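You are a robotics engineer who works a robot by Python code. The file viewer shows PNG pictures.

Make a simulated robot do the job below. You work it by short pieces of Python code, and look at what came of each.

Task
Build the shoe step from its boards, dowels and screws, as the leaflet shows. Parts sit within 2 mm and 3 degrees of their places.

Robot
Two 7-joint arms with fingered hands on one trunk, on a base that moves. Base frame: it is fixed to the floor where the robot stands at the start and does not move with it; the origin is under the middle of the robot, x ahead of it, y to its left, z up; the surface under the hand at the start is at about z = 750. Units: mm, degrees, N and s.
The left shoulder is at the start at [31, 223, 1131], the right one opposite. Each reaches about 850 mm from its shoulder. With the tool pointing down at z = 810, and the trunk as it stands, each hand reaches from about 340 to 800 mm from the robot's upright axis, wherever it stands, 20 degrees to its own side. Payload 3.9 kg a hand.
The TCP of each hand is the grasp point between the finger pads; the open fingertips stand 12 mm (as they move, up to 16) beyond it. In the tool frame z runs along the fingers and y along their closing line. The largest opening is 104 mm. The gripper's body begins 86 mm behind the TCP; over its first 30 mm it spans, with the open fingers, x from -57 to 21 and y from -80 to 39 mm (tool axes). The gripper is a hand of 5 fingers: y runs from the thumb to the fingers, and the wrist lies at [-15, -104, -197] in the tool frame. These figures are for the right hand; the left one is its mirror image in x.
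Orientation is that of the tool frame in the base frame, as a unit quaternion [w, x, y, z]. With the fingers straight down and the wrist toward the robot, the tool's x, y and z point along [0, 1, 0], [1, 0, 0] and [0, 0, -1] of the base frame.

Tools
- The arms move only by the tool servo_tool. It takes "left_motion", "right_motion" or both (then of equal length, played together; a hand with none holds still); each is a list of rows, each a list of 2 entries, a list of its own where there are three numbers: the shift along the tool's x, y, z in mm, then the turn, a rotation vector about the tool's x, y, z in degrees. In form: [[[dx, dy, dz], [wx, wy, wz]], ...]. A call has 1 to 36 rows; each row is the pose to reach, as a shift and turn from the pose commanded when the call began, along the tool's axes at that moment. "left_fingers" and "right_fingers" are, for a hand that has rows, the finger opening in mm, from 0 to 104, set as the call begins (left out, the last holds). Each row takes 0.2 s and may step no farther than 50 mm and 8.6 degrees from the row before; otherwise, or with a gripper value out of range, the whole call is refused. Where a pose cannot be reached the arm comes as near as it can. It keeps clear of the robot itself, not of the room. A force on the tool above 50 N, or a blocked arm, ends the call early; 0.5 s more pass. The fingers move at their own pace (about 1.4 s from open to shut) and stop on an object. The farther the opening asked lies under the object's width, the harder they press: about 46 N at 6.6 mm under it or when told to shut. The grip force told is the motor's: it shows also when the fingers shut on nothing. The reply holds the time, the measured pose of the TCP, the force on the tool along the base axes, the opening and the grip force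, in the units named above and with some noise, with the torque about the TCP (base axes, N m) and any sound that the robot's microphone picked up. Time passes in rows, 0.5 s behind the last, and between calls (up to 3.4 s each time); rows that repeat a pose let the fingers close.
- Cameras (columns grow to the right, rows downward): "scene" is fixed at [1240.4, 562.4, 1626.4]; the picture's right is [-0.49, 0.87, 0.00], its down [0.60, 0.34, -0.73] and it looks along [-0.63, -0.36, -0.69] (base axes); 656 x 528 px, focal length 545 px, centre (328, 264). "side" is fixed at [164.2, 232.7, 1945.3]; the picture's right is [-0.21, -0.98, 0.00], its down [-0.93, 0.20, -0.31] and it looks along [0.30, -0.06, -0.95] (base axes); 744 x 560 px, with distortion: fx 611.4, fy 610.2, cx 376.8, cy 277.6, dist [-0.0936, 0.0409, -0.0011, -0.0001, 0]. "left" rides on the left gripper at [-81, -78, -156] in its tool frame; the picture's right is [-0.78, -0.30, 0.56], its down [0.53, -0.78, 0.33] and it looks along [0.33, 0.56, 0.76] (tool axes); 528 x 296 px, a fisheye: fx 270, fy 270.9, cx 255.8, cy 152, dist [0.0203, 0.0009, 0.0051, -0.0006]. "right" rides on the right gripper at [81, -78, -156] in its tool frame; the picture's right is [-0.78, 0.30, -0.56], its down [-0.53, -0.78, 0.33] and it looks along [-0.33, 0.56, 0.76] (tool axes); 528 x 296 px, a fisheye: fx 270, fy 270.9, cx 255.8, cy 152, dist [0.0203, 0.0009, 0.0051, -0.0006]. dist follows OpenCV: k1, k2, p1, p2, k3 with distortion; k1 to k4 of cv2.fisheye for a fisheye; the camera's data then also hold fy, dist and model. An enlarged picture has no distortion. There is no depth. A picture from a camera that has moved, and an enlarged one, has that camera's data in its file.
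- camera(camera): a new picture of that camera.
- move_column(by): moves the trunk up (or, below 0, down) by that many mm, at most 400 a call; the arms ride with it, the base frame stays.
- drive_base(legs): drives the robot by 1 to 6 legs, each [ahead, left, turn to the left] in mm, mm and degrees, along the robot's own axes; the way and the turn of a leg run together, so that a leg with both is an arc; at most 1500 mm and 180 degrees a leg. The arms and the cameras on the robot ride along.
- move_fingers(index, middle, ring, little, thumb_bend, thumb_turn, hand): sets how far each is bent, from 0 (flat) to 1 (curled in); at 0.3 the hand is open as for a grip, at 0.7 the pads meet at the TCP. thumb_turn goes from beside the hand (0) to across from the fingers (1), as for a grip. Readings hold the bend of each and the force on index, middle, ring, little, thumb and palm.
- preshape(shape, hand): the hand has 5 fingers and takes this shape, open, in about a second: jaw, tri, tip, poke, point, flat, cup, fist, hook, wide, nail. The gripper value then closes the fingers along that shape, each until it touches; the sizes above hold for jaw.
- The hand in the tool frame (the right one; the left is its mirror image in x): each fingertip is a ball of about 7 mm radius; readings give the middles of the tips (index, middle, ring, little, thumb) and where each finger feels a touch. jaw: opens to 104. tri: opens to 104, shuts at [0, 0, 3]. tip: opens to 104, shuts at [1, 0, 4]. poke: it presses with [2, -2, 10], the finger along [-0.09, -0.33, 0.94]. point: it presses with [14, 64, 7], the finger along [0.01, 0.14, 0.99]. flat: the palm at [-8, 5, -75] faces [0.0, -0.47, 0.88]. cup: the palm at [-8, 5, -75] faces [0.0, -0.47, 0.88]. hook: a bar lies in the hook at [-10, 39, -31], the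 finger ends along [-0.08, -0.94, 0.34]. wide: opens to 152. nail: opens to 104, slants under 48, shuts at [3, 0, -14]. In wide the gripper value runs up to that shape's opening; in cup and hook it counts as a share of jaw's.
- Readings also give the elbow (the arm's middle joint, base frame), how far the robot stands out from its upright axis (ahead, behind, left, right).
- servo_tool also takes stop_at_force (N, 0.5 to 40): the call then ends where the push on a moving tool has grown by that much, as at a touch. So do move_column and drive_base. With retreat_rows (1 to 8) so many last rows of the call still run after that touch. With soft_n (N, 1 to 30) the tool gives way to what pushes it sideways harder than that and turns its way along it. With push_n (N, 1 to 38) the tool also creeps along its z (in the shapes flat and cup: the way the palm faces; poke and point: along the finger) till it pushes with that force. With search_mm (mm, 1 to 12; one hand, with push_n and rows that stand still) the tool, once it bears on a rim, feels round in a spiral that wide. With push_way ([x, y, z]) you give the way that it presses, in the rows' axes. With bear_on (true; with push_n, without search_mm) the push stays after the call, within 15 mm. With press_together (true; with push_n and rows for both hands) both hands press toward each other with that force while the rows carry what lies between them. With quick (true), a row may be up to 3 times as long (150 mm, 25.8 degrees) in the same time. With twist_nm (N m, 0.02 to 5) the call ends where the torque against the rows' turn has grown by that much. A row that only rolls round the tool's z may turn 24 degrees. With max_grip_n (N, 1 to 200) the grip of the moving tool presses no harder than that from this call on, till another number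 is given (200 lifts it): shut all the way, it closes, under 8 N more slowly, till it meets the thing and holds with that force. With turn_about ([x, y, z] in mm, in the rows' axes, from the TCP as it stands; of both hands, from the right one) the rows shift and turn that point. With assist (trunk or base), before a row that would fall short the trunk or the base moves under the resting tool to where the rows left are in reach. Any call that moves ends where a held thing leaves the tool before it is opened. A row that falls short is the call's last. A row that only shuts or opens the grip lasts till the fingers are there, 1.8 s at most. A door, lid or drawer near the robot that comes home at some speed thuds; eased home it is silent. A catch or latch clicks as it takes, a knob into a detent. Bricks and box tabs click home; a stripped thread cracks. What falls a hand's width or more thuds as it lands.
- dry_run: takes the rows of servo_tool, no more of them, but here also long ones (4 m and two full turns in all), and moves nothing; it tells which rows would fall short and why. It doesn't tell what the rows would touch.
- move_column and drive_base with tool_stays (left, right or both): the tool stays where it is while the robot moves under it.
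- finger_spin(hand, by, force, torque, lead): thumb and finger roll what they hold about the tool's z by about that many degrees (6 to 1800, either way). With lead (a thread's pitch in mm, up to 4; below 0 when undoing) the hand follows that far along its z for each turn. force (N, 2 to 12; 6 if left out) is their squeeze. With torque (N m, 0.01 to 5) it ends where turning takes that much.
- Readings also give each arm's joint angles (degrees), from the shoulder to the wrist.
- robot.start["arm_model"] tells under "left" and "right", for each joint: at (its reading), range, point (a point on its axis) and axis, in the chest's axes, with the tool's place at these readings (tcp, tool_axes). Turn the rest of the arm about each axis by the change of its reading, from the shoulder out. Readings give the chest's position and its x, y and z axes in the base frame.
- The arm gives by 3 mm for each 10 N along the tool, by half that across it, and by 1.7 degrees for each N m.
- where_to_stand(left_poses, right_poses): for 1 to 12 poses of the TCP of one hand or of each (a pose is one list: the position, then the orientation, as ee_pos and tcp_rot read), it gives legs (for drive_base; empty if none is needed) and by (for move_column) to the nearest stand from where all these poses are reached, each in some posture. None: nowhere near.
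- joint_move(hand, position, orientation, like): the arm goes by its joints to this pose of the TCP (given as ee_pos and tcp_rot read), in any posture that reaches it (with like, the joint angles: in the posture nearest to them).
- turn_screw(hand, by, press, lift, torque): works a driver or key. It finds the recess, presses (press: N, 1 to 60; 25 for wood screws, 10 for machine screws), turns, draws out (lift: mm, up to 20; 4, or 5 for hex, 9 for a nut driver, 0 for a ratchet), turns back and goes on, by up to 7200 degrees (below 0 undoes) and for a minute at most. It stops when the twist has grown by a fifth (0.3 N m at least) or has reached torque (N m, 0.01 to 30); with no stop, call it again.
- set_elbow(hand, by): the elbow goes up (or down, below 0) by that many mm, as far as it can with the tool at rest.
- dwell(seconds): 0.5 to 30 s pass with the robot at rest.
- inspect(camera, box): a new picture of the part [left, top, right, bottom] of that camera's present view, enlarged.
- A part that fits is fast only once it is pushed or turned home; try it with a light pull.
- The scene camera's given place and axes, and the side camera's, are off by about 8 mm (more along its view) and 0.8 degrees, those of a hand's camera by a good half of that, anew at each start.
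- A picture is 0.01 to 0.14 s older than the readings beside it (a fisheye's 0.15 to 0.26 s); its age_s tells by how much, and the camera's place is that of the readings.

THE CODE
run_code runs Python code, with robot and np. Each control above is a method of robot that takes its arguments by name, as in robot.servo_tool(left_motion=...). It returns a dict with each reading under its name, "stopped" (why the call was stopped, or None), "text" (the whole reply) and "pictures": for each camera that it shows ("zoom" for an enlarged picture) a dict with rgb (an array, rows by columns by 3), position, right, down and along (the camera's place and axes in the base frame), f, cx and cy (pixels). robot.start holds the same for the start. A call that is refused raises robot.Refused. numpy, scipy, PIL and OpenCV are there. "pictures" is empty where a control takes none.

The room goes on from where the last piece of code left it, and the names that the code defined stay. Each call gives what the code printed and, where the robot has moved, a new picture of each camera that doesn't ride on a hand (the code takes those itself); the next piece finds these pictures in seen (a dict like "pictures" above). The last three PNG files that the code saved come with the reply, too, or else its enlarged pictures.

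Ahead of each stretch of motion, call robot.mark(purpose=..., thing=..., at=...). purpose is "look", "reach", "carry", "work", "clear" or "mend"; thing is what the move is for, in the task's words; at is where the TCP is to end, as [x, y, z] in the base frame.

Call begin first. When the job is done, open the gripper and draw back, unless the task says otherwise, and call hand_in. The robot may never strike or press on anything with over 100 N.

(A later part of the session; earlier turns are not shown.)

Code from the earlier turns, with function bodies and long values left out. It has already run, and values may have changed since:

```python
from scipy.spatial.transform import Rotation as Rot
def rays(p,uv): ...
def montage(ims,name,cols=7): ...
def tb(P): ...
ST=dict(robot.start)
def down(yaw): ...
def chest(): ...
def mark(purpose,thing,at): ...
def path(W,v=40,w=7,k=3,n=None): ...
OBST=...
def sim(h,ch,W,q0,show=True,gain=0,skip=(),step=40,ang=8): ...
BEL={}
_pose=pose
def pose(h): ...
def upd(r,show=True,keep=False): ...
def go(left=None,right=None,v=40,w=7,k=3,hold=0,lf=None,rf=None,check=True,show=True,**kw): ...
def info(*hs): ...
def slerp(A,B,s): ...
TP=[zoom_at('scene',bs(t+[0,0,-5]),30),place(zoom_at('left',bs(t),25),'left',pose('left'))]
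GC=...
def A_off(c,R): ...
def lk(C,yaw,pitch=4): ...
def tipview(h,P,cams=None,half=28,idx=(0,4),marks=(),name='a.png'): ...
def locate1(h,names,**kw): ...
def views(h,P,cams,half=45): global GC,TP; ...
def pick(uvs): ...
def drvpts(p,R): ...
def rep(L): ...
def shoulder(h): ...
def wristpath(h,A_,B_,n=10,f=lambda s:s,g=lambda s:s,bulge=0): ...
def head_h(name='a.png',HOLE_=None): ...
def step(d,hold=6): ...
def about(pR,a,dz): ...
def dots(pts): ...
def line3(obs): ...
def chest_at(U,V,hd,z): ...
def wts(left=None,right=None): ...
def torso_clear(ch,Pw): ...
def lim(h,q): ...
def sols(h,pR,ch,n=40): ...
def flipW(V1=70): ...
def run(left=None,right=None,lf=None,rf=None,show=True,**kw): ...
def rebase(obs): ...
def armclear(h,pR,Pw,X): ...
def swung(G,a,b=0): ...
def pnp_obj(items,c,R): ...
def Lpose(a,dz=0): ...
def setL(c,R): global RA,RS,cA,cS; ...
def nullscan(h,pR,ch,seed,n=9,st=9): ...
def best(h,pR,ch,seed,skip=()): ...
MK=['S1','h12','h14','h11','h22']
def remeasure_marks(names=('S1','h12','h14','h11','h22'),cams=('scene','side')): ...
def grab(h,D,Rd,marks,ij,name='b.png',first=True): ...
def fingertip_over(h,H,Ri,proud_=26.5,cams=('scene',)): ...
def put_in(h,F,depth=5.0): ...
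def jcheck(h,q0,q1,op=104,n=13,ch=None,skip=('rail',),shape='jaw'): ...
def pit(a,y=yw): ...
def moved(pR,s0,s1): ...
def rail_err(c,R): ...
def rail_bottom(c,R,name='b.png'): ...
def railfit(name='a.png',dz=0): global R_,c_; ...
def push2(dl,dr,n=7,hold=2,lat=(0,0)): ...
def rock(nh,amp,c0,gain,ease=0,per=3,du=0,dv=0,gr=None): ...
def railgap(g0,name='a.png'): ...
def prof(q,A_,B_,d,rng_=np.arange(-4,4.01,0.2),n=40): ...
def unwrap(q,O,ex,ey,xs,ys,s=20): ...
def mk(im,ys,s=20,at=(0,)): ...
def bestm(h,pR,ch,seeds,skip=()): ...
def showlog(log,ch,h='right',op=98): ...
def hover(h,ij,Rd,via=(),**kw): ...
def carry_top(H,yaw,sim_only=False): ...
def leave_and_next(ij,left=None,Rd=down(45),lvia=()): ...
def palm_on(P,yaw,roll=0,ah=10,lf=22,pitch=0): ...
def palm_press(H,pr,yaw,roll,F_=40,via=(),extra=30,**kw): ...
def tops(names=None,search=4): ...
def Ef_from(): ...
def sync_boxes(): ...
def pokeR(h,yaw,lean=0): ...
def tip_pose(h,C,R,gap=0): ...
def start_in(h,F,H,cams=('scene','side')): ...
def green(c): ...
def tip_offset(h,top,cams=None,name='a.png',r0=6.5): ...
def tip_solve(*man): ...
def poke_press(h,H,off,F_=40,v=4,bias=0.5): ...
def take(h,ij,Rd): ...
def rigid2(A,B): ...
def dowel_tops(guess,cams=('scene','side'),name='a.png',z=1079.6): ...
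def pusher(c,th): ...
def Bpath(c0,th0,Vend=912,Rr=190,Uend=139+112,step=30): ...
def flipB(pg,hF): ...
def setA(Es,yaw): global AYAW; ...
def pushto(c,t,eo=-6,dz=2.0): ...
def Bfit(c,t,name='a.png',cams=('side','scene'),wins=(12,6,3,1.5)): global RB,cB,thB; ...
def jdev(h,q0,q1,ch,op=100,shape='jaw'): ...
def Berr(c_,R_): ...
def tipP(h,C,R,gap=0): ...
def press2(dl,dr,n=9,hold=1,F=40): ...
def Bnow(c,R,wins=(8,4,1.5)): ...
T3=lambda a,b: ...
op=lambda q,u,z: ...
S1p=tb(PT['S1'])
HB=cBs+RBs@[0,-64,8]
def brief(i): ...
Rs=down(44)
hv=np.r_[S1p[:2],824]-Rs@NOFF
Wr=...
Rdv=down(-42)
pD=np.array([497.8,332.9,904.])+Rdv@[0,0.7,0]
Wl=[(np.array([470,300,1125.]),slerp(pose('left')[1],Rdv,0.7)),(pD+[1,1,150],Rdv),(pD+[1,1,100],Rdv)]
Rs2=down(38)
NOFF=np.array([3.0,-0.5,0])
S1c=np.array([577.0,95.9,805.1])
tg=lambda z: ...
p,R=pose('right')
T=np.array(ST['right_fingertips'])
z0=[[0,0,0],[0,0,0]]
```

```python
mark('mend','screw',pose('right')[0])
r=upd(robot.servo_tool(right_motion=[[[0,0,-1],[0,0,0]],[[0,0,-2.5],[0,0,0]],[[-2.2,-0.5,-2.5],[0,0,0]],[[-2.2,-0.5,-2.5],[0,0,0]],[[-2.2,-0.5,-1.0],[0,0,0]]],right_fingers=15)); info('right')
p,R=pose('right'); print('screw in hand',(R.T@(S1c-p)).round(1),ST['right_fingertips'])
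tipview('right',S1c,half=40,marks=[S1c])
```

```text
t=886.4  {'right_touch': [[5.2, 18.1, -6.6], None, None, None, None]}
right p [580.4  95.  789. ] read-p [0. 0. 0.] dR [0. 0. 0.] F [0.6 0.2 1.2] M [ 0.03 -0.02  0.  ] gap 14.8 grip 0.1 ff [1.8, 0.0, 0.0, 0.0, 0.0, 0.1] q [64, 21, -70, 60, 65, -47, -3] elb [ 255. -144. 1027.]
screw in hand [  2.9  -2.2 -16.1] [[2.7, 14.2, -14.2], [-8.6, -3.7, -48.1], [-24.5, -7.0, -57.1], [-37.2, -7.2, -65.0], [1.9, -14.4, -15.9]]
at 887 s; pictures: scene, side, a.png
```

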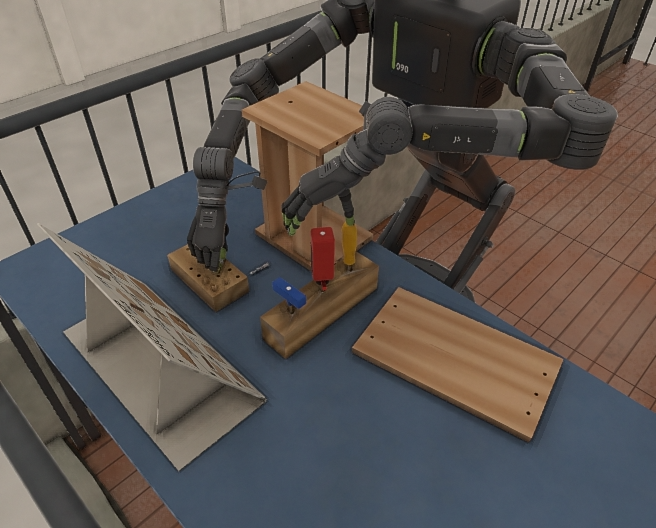

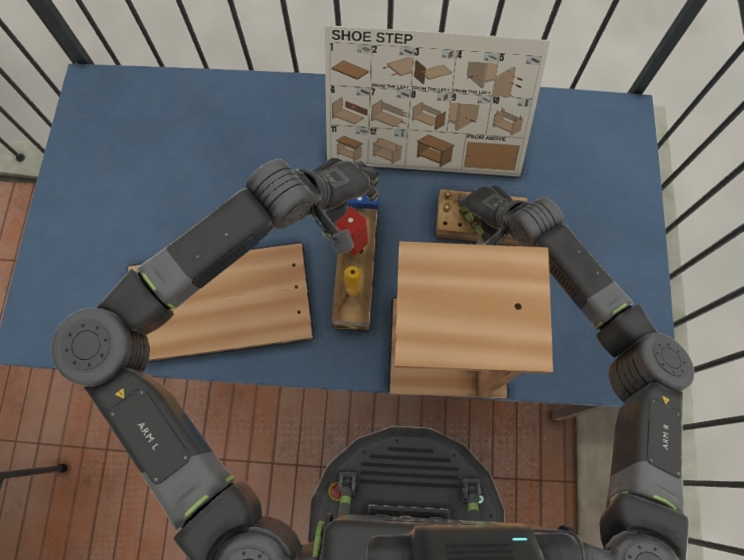

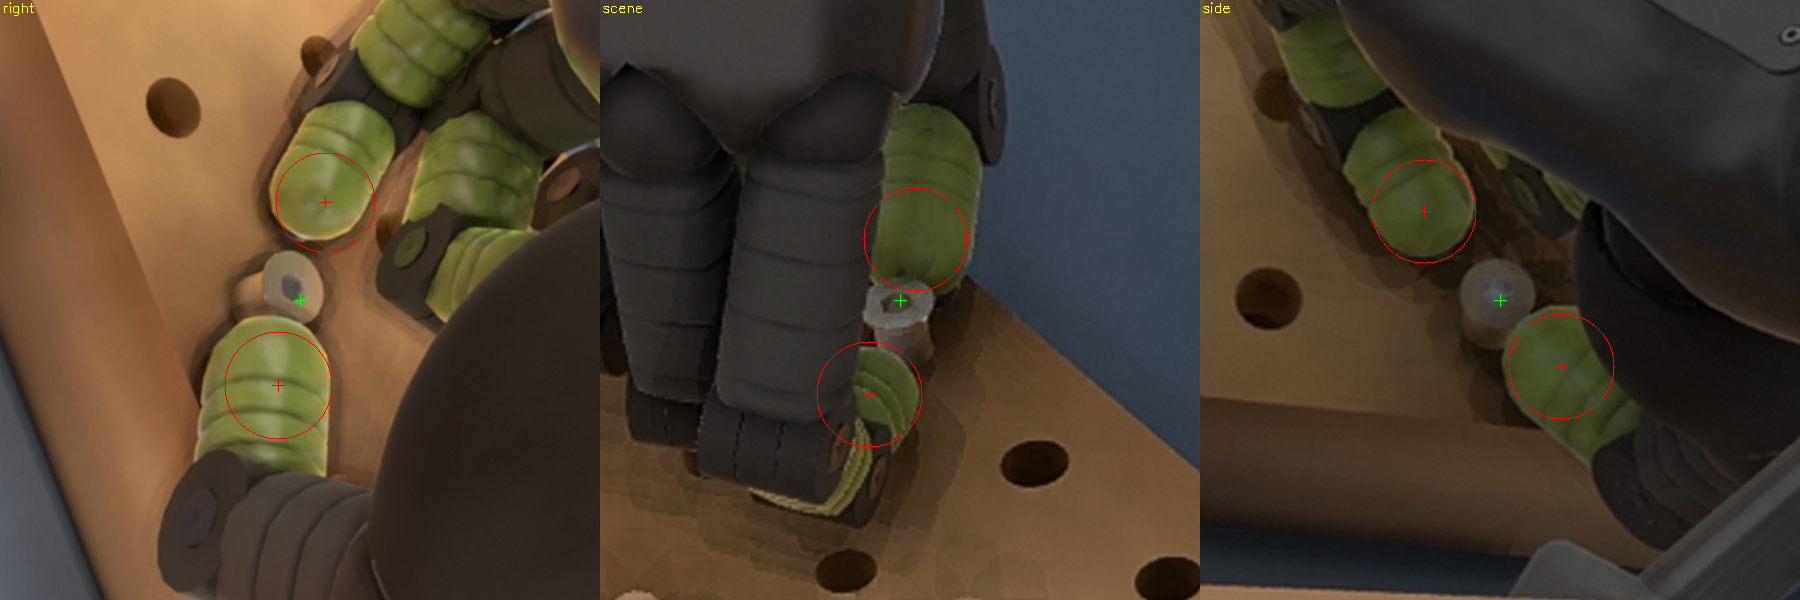

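```python
mark('reach','screw',pose('right')[0])
r=upd(robot.servo_tool(right_motion=[z0]*4,push_n=3,right_fingers=0,max_grip_n=5)); info('right'); print(ST['right_fingertips'],ST.get('right_touch'))
tipview('right',S1c,half=40,marks=[S1c],name='b.png')
T=np.array(ST['right_fingertips']); assert T[0,1]-T[4,1]>16
mark('carry','screw',HB+[0,0,17])
r=upd(robot.servo_tool(right_motion=[[[0,0,-d],[0,0,0]] for d in (3,8,15,23,31,39,47,55,62)])); info('right'); print(ST['right_fingertips'],ST.get('right_touch'))
p,R=pose('right'); views('right',p+[0,0,-8],('right','scene','side'),45); montage([g[0] for g in GC],'a.png',3)
```

```text
t=888.2  {'left_mean force': [-0.18, 0.48, -0.12], 'right_mean force': [0.67, 0.35, 2.84], 'right_touch': [[5.2, 8.3, -11.0], None, None, None, [2.2, -5.3, -16.4]]}
right p [580.3  95.3 789.9] read-p [0. 0. 0.] dR [0. 0. 0.] F [1.  1.1 3. ] M [0.01 0.03 0.  ] gap 6.8 grip 4.9 ff [6.3, 0.0, 0.0, 0.1, 3.8, 0.0] q [64, 21, -70, 60, 65, -47, -3] elb [ 255. -144. 1027.]
[[4.4, 8.8, -13.9], [-9.1, -3.9, -54.6], [-25.4, -4.8, -62.3], [-37.5, -6.0, -67.9], [1.8, -12.1, -16.2]] [[5.2, 8.3, -11.0], None, None, None, [2.2, -5.3, -16.4]]
t=890.4  {'right_touch': [[4.1, 2.2, -14.9], None, None, None, [3.4, -3.7, -15.9]]}
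right p [580.7  94.4 850. ] read-p [0. 0. 0.] dR [0. 0. 0.] F [-1.4  0.2  0.1] M [-0.02 -0.01  0.  ] gap 3.8 grip 2.9 ff [2.0, 0.0, 0.0, 0.0, 1.9, 0.1] q [68, 23, -69, 66, 65, -54, 1] elb [ 262. -158. 1049.]
[[4.1, 8.4, -13.4], [-9.1, -3.8, -53.9], [-25.5, -6.1, -61.4], [-36.7, -6.7, -66.9], [2.3, -10.3, -15.2]] [[4.1, 2.2, -14.9], None, None, None, [3.4, -3.7, -15.9]]
at 890 s; pictures: scene, side, b.png, a.png
```

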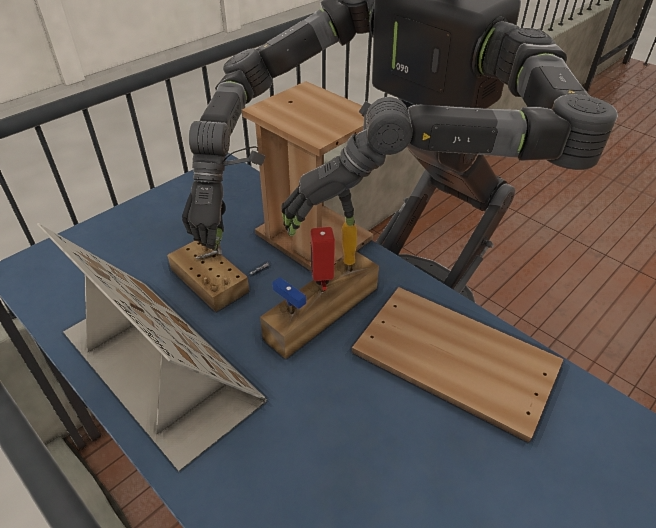

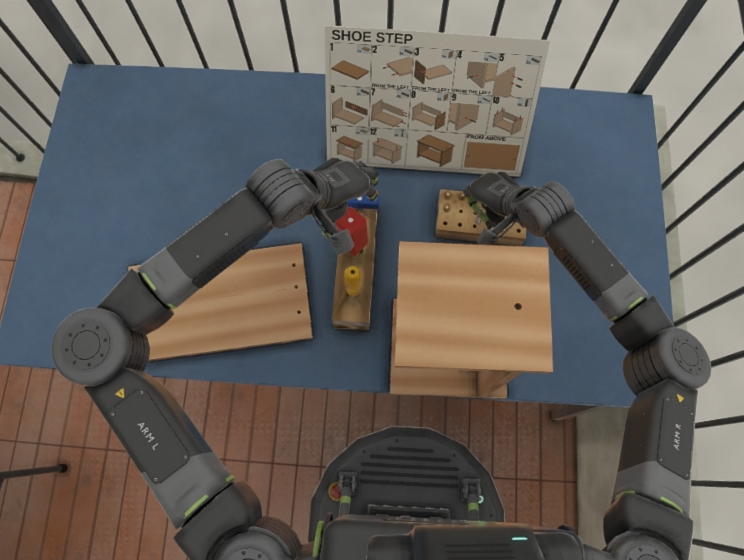

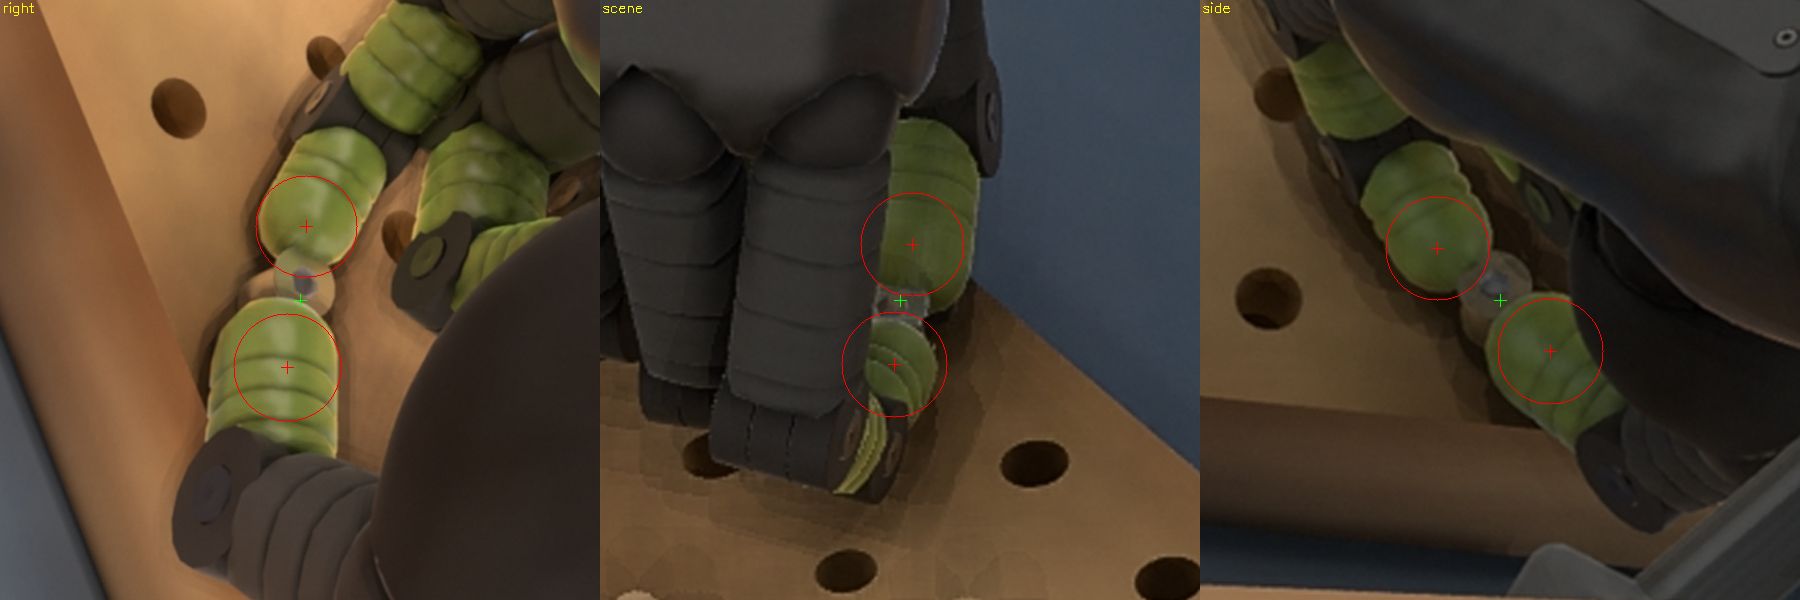

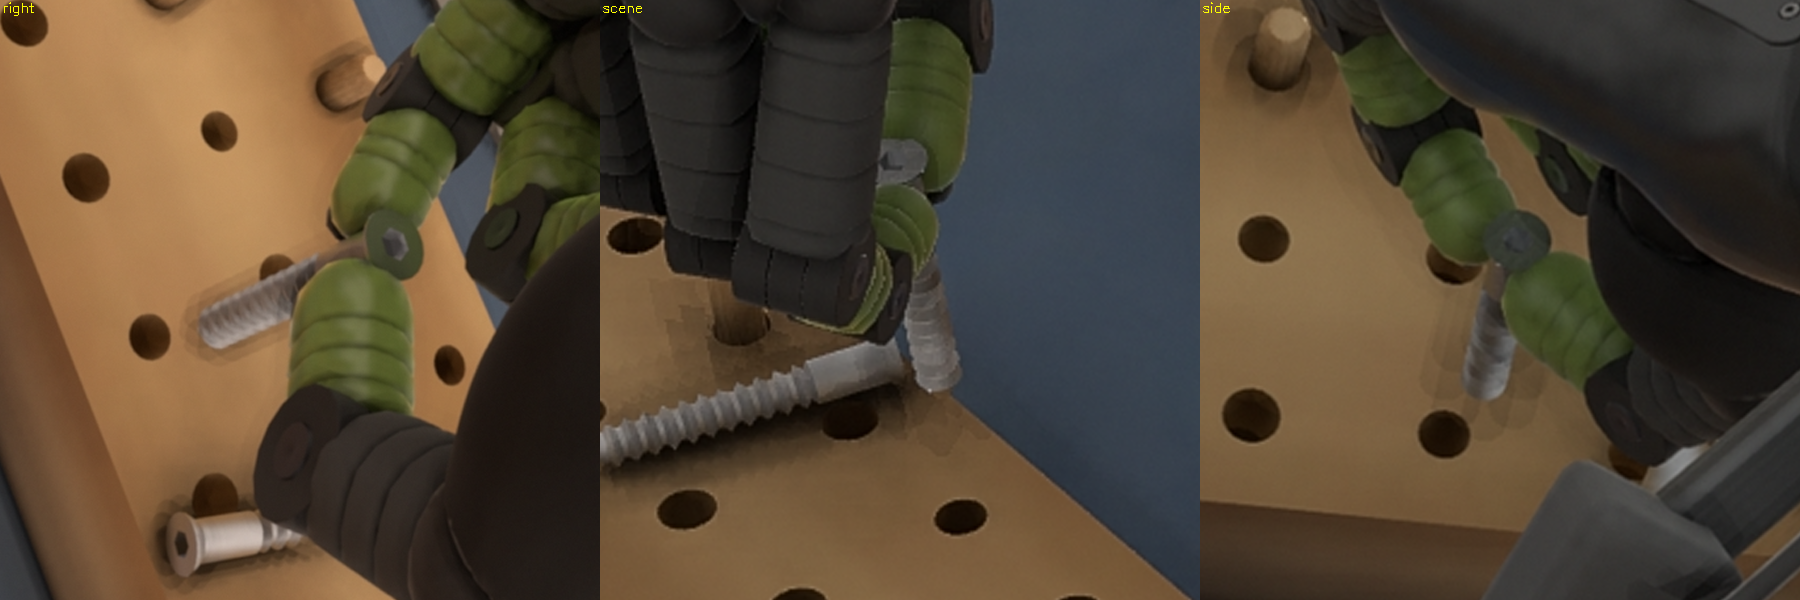

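```python
p,R=pose('right'); Ri=down(45)
Wr=[(np.array([588,60,872.]),slerp(R,Ri,0.6)),(np.array([595,0,920.]),Ri),(np.array([560,-30,1070.]),Ri),(np.array([480,10,1155.]),Ri),(HB+[25,-5,68],Ri),(HB+[0,0,44]-Ri@[5,-1,0],Ri)]
OB=OBST.pop('block'); qr,log=sim('right',chest(),[(p,R)]+Wr,np.array(ST['right_joint angles']),step=20); OBST['block']=OB
assert min(l[5][0] for l in log)>12
go(right=Wr,left=[(pD+[0.5,0.5,50],Rdv),(pD,Rdv)],v=30,w=5)
print(ST['right_fingertips'],ST.get('right_touch'))
p,R=pose('right'); views('right',HB+[0,0,28],('right','scene','side'),42); montage([g[0] for g in GC],'a.png',3)
```

```text
[588.  60. 872.] [ 70  26 -66  64  73 -56 -10] err 0.0 elbow [ 259. -173. 1063.] clear (19, 'fore', 'B')
  [595.   0. 920.] [ 74  31 -63  62  80 -62 -21] err 0.0 elbow [ 254. -200. 1086.] clear (31, 'cam', 'shelf')
  [ 560.  -30. 1070.] [ 86  38 -59  71  85 -78 -15] err 0.0 elbow [ 244. -235. 1150.] clear (37, 'cam', 'B')
  [ 480.   10. 1155.] [ 93  41 -57  89  88 -87   3] err 0.0 elbow [ 234. -249. 1184.] clear (116, 'hand', 'B')
  [ 358.   68. 1154.] [ 94  44 -55 116  90 -89  28] err 0.0 elbow [ 223. -262. 1189.] clear (106, 'hand', 'B')
  [ 337.   71. 1130.] [ 92  46 -56 122  88 -87  31] err 0.0 elbow [ 216. -271. 1178.] clear (82, 'hand', 'B')
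t=895.8  {'right_touch': [[4.1, 1.8, -14.5], None, None, None, [3.3, -5.1, -15.3]]}
left p [498.3 332.4 904. ] read-p [-0.8  0.7 -1.1] dR [ 0.1 -0.2 -0. ] F [-0.3 -0.1  1. ] M [-0.03 -0.02  0.02] gap 90.2 grip 0.0 ff [0.1, 0.1, 0.1, 0.0, 0.1, 1.1] q [86, 46, -93, 93, 80, -46, 7] elb [ 212.  617. 1142.]
right p [ 337.4   70.5 1129.6] read-p [-0.3  2.1  0.2] dR [ 0.1  0.1 -0.2] F [-0.2  0.3 -0.2] M [-0.02  0.02  0.  ] gap 2.1 grip 5.2 ff [3.8, 0.0, 0.0, 0.1, 3.8, 0.0] q [92, 46, -56, 123, 88, -87, 32] elb [ 215. -272. 1179.]
[[4.4, 6.6, -14.2], [-9.0, -2.6, -56.3], [-24.9, -4.9, -64.0], [-36.9, -5.8, -68.9], [3.4, -10.7, -15.3]] [[4.1, 1.8, -14.5], None, None, None, [3.3, -5.1, -15.3]]
at 896 s; pictures: scene, side, a.png
```

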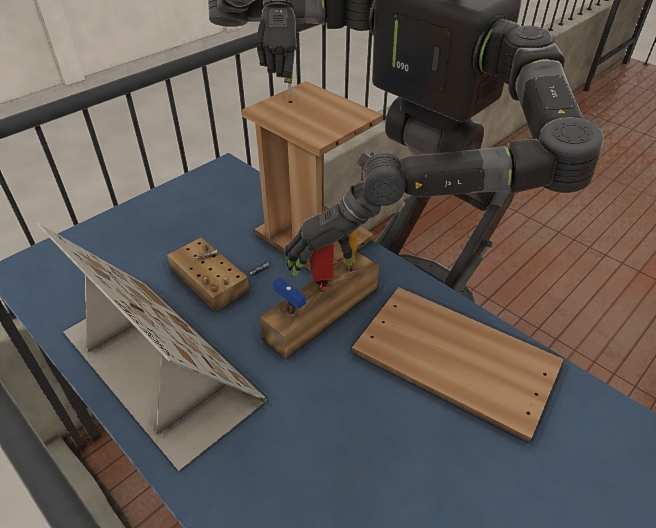

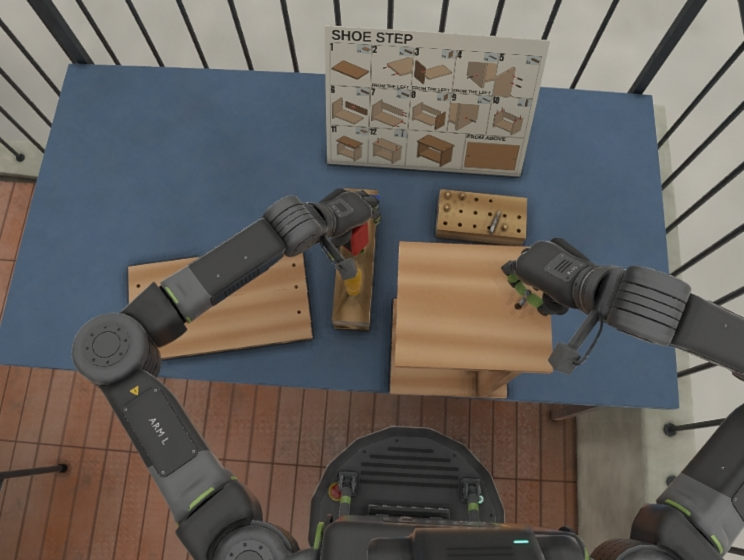

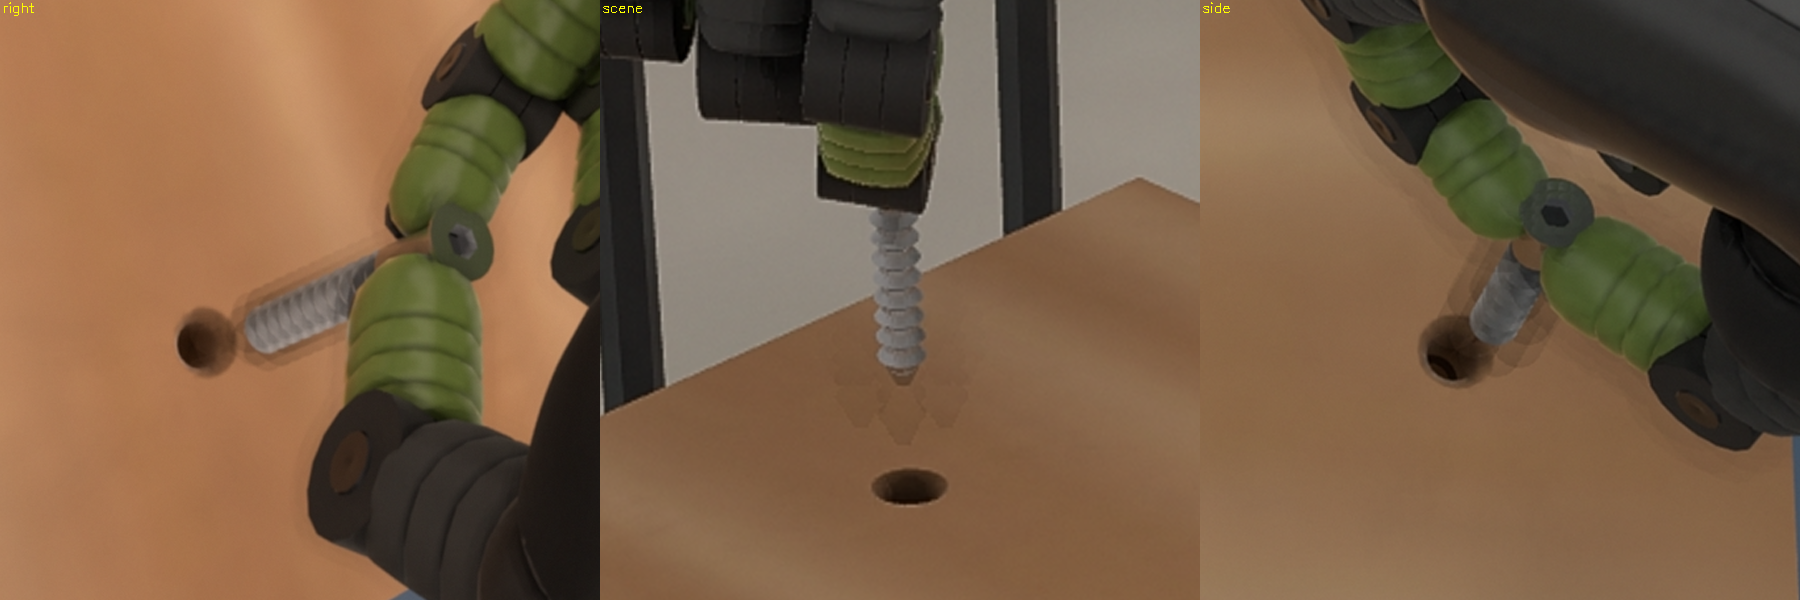

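```python
Xt=pick([(268,331),(301,357),(294,321)]); Xh=pick([(461,242),None,(356,213)]); Xo=pick([(207,342),(309,486),(256,352)])
ax=(Xt-Xh)/np.linalg.norm(Xt-Xh); print('axis',ax.round(3),np.linalg.norm(Xt-Xh)); tipX=Xt+5*ax; print('tip-hole',(tipX-Xo).round(1))
```

```text
[ 332.35   71.47 1104.14] [0.83, 0.5, 0.59]
[ 335.96   73.41 1147.63] [0.14, 0.14]
[ 332.86   72.69 1085.24] [0.67, 0.37, 0.47]
axis [-0.08 -0.04 -1.  ] 43.682743373218145
tip-hole [-0.9 -1.4 13.9]
at 896 s; pictures: none, as the robot has not moved
```

```python
BEL.pop('right',None); p,R=pose('right')
Qr=Rot.from_rotvec(0.8*np.cross(ax,[0,0,-1.])).as_matrix()
at=lambda dz:(Xo+[0,0,dz]+Qr@(p-tipX),Qr@R)
r=go(right=[at(5),at(-17)],v=5,w=2,k=2,stop_at_force=2.5)
print(ST['right_fingertips'],ST.get('right_touch'))
views('right',HB+[0,0,18],('right','scene','side'),42); montage([g[0] for g in GC],'a.png',3)
```

```text
t=897.9  {'right_touch': [[3.2, 2.0, -13.4], None, None, None, [2.4, -4.9, -15.6]]}
right p [ 335.9   73.  1099.2] read-p [-2.  -2.  -0.5] dR [-0.1 -0.4 -0.1] F [0.7 0.8 0. ] M [ 0.04 -0.01  0.  ] gap 2.0 grip 5.4 ff [4.0, 0.0, 0.0, 0.1, 3.8, 0.0] q [86, 50, -57, 130, 81, -81, 33] elb [ 197. -289. 1158.]
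[[4.4, 6.6, -14.2], [-9.0, -2.6, -56.3], [-24.9, -4.9, -64.0], [-36.9, -5.8, -68.9], [3.4, -10.7, -15.3]] [[3.2, 2.0, -13.4], None, None, None, [2.4, -4.9, -15.6]]
at 898 s; pictures: scene, side, a.png
```

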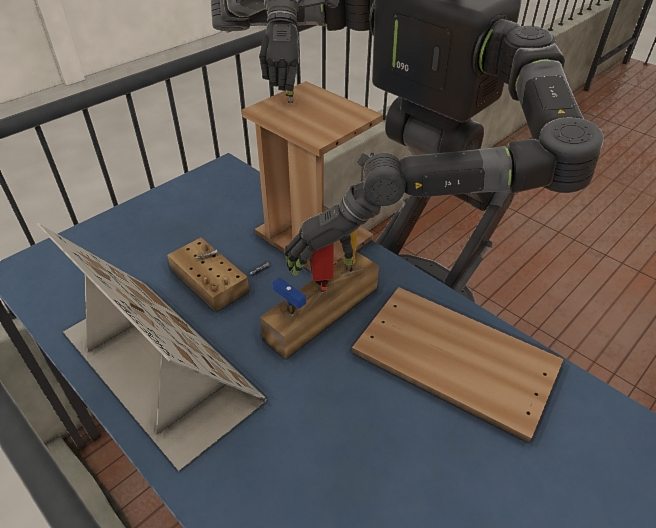

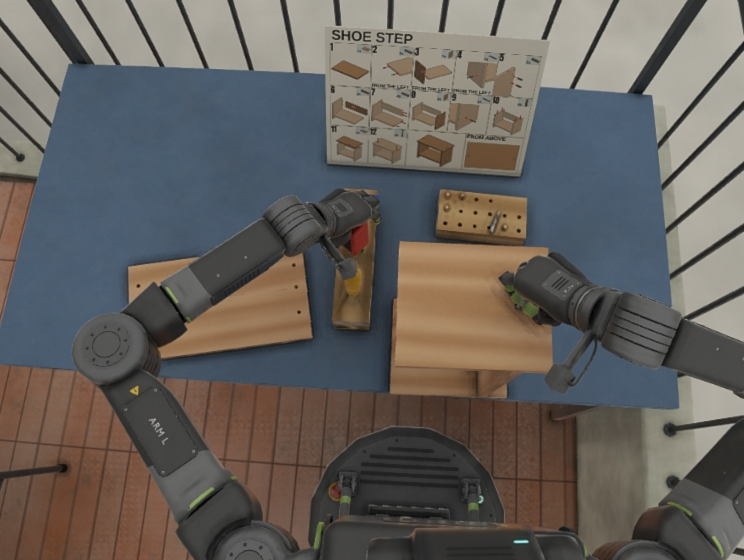

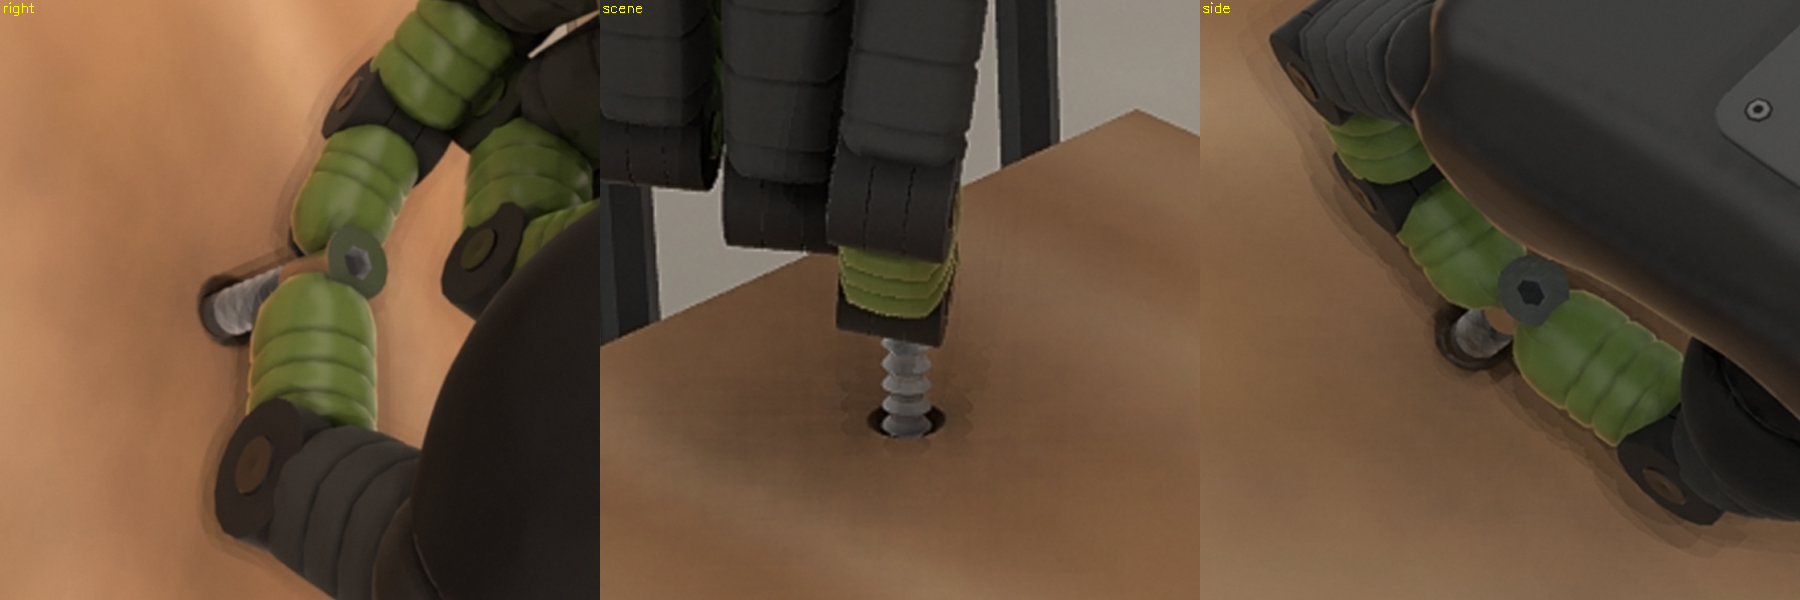

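```python
p,R=pose('right'); pl,Rl=pose('left')
mark('clear','screw',p+[0,0,40])
run(right=[(p+[0,0,0.01],R)]*3+[(p+[0,0,z_],R) for z_ in(3,12,25,38)],left=[(pl+[0,0,0.01],Rl)]*7,rf=27,lf=0)
print(ST['left_fingertips'])
views('right',HB+[0,0,18],('right','scene','side'),42); montage([g[0] for g in GC],'a.png',3)
```

```text
t=901.0  
left p [498.1 332.2 903.5] read-p [0. 0. 0.] dR [0. 0. 0.] F [-0.3  0.4  1.6] M [ 0.14 -0.04  0.01] gap 28.4 grip 46.1 ff [23.9, 16.2, 0.2, 0.0, 42.5, 1.8] q [86, 45, -93, 93, 80, -46, 7] elb [ 210.  620. 1140.]
right p [ 333.1   73.3 1137. ] read-p [0. 0. 0.] dR [0. 0. 0.] F [-0.8  0.5  0.3] M [-0.01  0.01 -0.03] gap 27.0 grip 0.1 ff [0.1, 0.0, 0.0, 0.0, 0.0, 0.0] q [91, 48, -54, 126, 86, -85, 33] elb [ 211. -279. 1176.]
[[-8.4, 26.3, 3.6], [9.9, 25.6, 5.0], [28.1, 20.3, -0.2], [43.2, 21.2, -12.2], [1.1, -24.4, 3.0]]
at 901 s; pictures: scene, side, a.png
```

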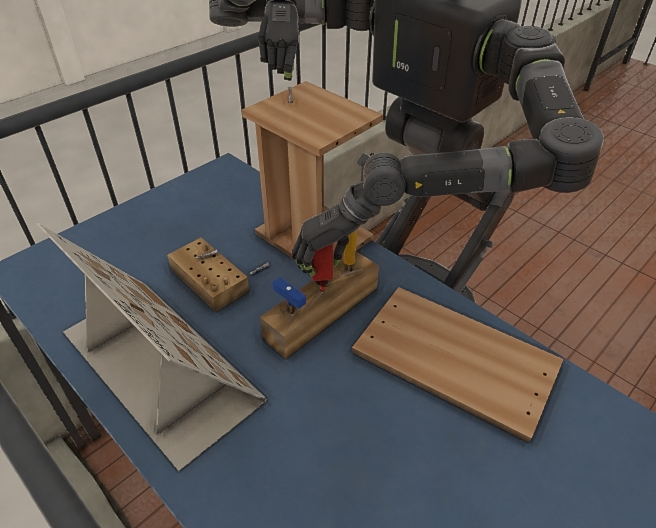

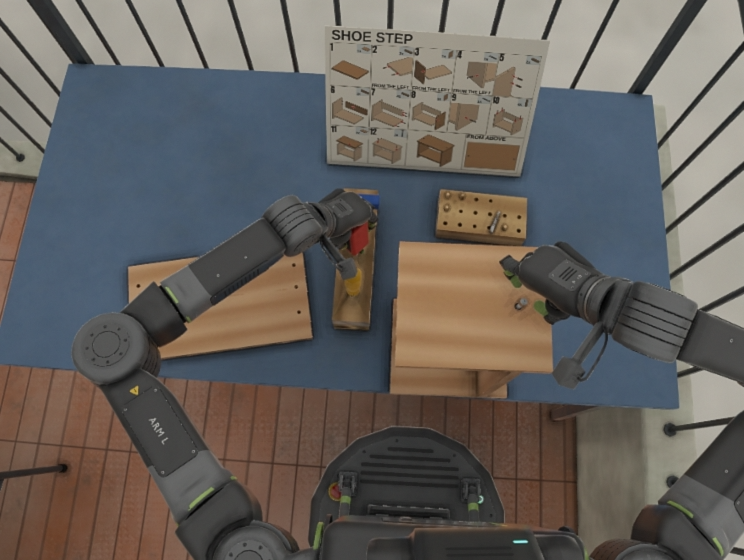

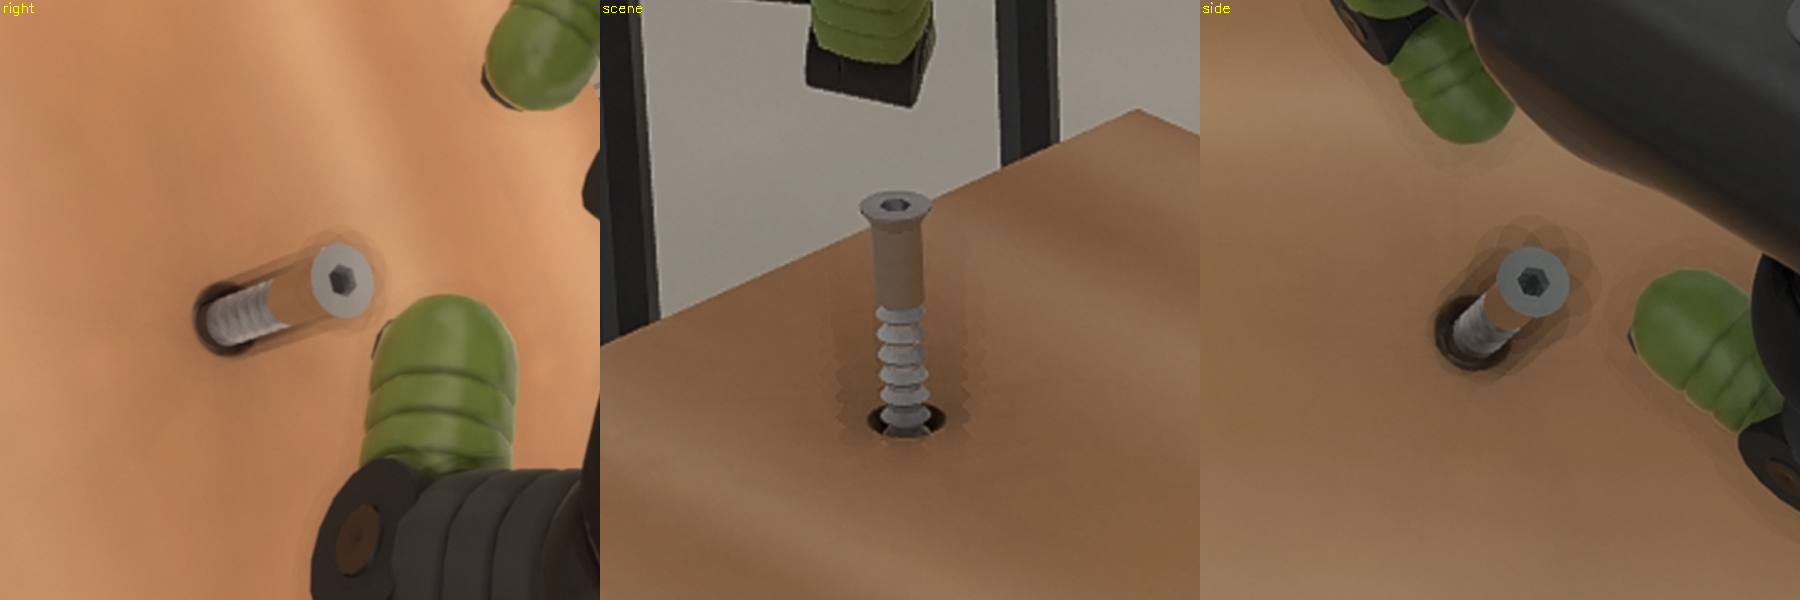

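```python
Xh=pick([None,(295,207),(333,282)]); HEAD=Xh.copy()
pl,Rl=pose('left'); p,R=pose('right')
tD=HEAD+[0,0,12]-Rdv@np.array([1,-2,148.])
Wl=[(pl+[0.5,0.5,85],Rl),(np.array([490,315,1130.]),Rdv),(np.array([440,240,1275.]),Rdv),(tD+[25,35,18],Rdv),(tD,Rdv)]
Wr=[(p+[3,-15,22],R),(np.array([375,-90,1160.]),down(45)),(np.array([385,-110,1140.]),down(45))]
ql,log=sim('left',chest(),[(pl,Rl)]+Wl,np.array(ST['left_joint angles']),skip=('drv',)); qr,log2=sim('right',chest(),[(p,R)]+Wr,np.array(ST['right_joint angles']))
mark('carry','electric driver',tD)
L=[(pl+[0,0,z_],Rl) for z_ in (4,14,30,50)]+path([(pl+[0,0,50],Rl)]+Wl,v=38,w=6,k=3)
Rr_=path([(p,R)]+Wr,v=25,w=6,k=3)
run(left=L,right=Rr_)
views('right',HEAD+[0,0,12],('right','scene','side','left'),30); montage([g[0] for g in GC],'a.png',2)
```

```text
[ 332.12   71.84 1116.43] [0.21, 0.21]
  [499. 333. 988.] [ 94  46 -89  93  87 -55   6] err 0.0 elbow [ 211.  621. 1178.] clear (51, 'cam', 'B')
  [ 490.  315. 1130.] [107  41 -84  89  96 -69   7] err 0.0 elbow [ 218.  602. 1240.] clear (81, 'hand', 'B')
  [ 440.  240. 1275.] [122  29 -79  80 103 -83  16] err 0.0 elbow [ 225.  540. 1323.] clear (136, 'hand', 'B')
  [ 358.  105. 1294.] [129  13 -78  83 104 -82  35] err 0.0 elbow [ 226.  455. 1369.] clear (232, 'hand', 'B')
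  [ 333.   70. 1276.] [130   9 -79  86 102 -79  42] err 0.0 elbow [ 227.  434. 1373.] clear (228, 'upper', 'B')
  [ 336.   58. 1159.] [ 93  49 -52 123  89 -86  30] err 0.0 elbow [ 202. -283. 1187.] clear (112, 'hand', 'B')
  [ 375.  -90. 1160.] [ 88  64 -48 107 100 -90   1] err 0.0 elbow [ 132. -335. 1174.] clear (82, 'elbow', 'handrail')
  [ 385. -110. 1140.] [ 85  67 -48 106 100 -87  -4] err 0.0 elbow [ 120. -342. 1166.] clear (73, 'elbow', 'handrail')
t=906.3  
left p [ 331.    72.9 1275.4] read-p [0. 0. 0.] dR [0. 0. 0.] F [ 0.   0.9 -2. ] M [ 0.    0.02 -0.02] gap 28.3 grip 46.1 ff [23.8, 19.9, 0.0, 0.1, 44.0, 1.2] q [130, 11, -79, 87, 103, -79, 43] elb [ 225.  441. 1370.]
right p [ 386.9 -111.9 1139.3] read-p [0. 0. 0.] dR [0. 0. 0.] F [ 0.1  0.3 -0.1] M [-0.02  0.02  0.  ] gap 27.0 grip 0.0 ff [0.0, 0.0, 0.0, 0.1, 0.0, 0.0] q [85, 67, -48, 106, 100, -87, -3] elb [ 123. -344. 1164.]
at 906 s; pictures: scene, side, a.png
```

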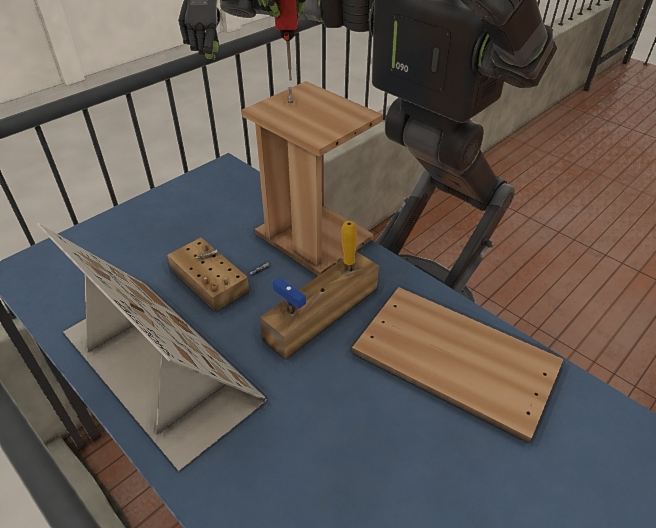

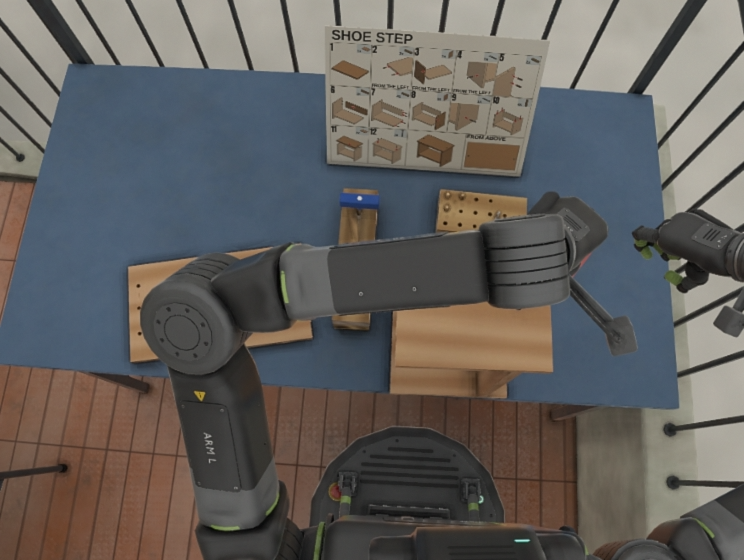

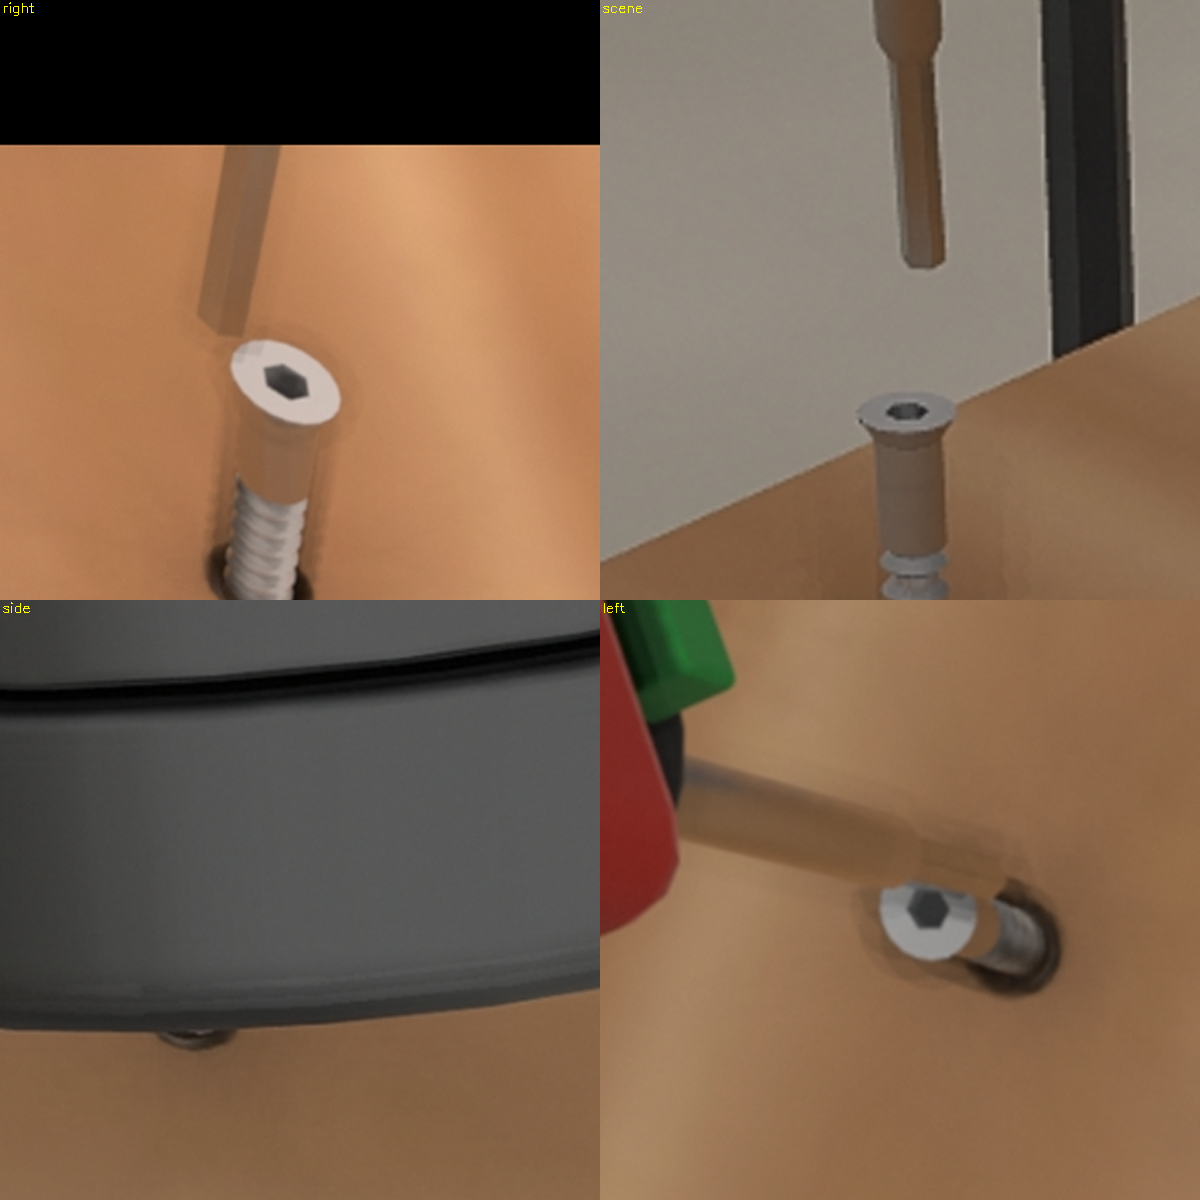

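```python
Xt=pick([(221,324),(323,262),None,(390,282)]); Xh=pick([(286,382),(306,411),None,(328,310)]); Xs=pick([(252,150),(308,0),None,None])
Xt2=pick([(221,324),(323,262),None,None]); Xh2=pick([(286,382),(306,411),None,None])
print('tip-head',(Xt-Xh).round(2),(Xt2-Xh2).round(2))
pl,Rl=_pose('left'); print('TIP',(Rl.T@(Xt-Xh+HEAD-pl)).round(1))
```

```text
[ 324.31   66.75 1128.26] [0.15, 0.08, 0.18]
[ 332.59   72.43 1117.23] [0.33, 0.19, 0.43]
[ 322.3    62.1  1152.59] [1.34, 1.34]
[ 324.26   66.83 1128.21] [0.07, 0.07]
[ 332.45   72.62 1117.12] [0.13, 0.13]
tip-head [-8.28 -5.68 11.03] [-8.19 -5.78 11.09]
TIP [ -9.4  -1.1 148. ]
at 906 s; pictures: none, as the robot has not moved
```

```python
views('left',Xt+[0,0,45],('scene','left'),60); montage([g[0] for g in GC],'a.png',2)
```

```text
at 906 s; pictures: a.png
```

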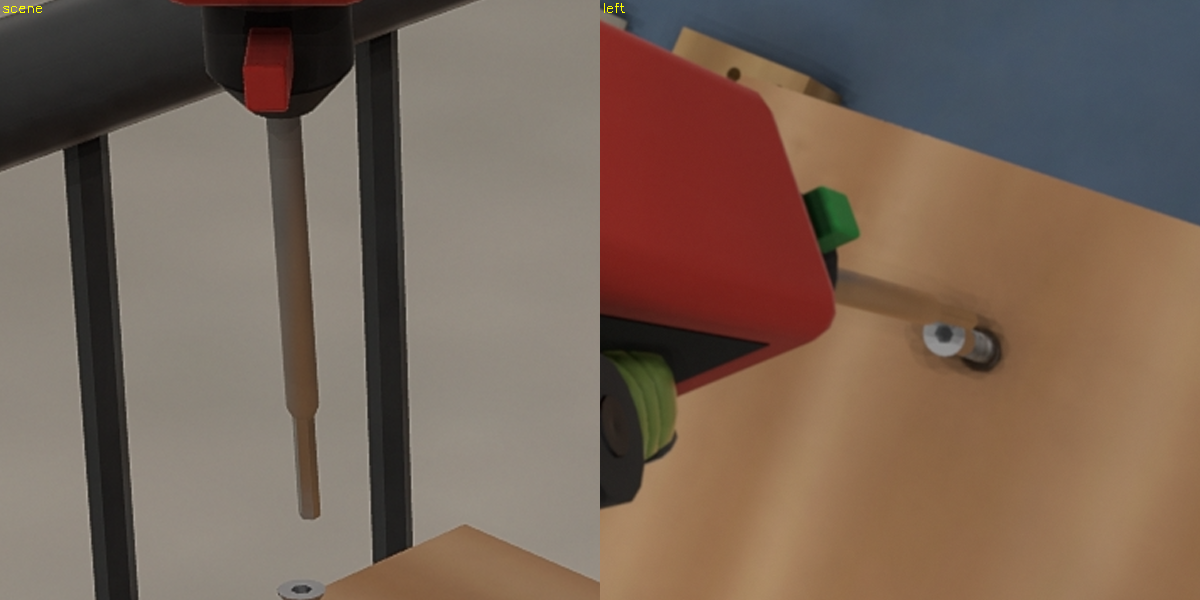

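```python
def line_dir(pairs):
    N=[]
    for i,(a,b) in pairs.items():
        ra=tb(rays(TP[i],GC[i][1](a))[0]); rb=tb(rays(TP[i],GC[i][1](b))[0]); n=np.cross(ra,rb); N.append(n/np.linalg.norm(n))
    d=np.linalg.svd(np.array(N))[2][-1]; return d*np.sign(-d[2])
axD=line_dir({0:((284,122),(310,515)),1:((238,287),(373,323))}); print(axD.round(3),np.degrees(axD[:2]).round(1),(Rl.T@axD).round(3))
Xc=Xt-148*axD; print('axis at the pads, in hand',(Rl.T@(Xc-Xh+HEAD-pl)).round(1))
```

```text
[-0.05 -0.03 -1.  ] [-2.9 -1.5] [-0.05 -0.02  1.  ]
axis at the pads, in hand [-2.   2.2  0.2]
at 906 s; pictures: none, as the robot has not moved
```

```python
BEL.pop('left',None); pl,Rl=pose('left')
Qr=Rot.from_rotvec(0.75*np.cross(axD,[0,0,-1.])).as_matrix()
t1=(Xh+[0,0,5.5]+Qr@(pl-Xt),Qr@Rl)
go(left=[t1],v=5,w=1.5,k=1,hold=1)
views('left',HEAD+[0,0,6],('right','scene','left'),22); montage([g[0] for g in GC],'a.png',3)
```

```text
t=907.1  
left p [ 333.7   75.7 1270.1] read-p [-0.3 -1.   0.2] dR [-0.1  0.2  0.1] F [ 0.7 -0.2 -3.3] M [0.04 0.   0.03] gap 28.4 grip 46.1 ff [24.8, 17.8, 0.1, 0.0, 42.8, 1.3] q [131, 11, -80, 89, 101, -79, 43] elb [ 225.  442. 1376.]
at 907 s; pictures: scene, side, a.png
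```

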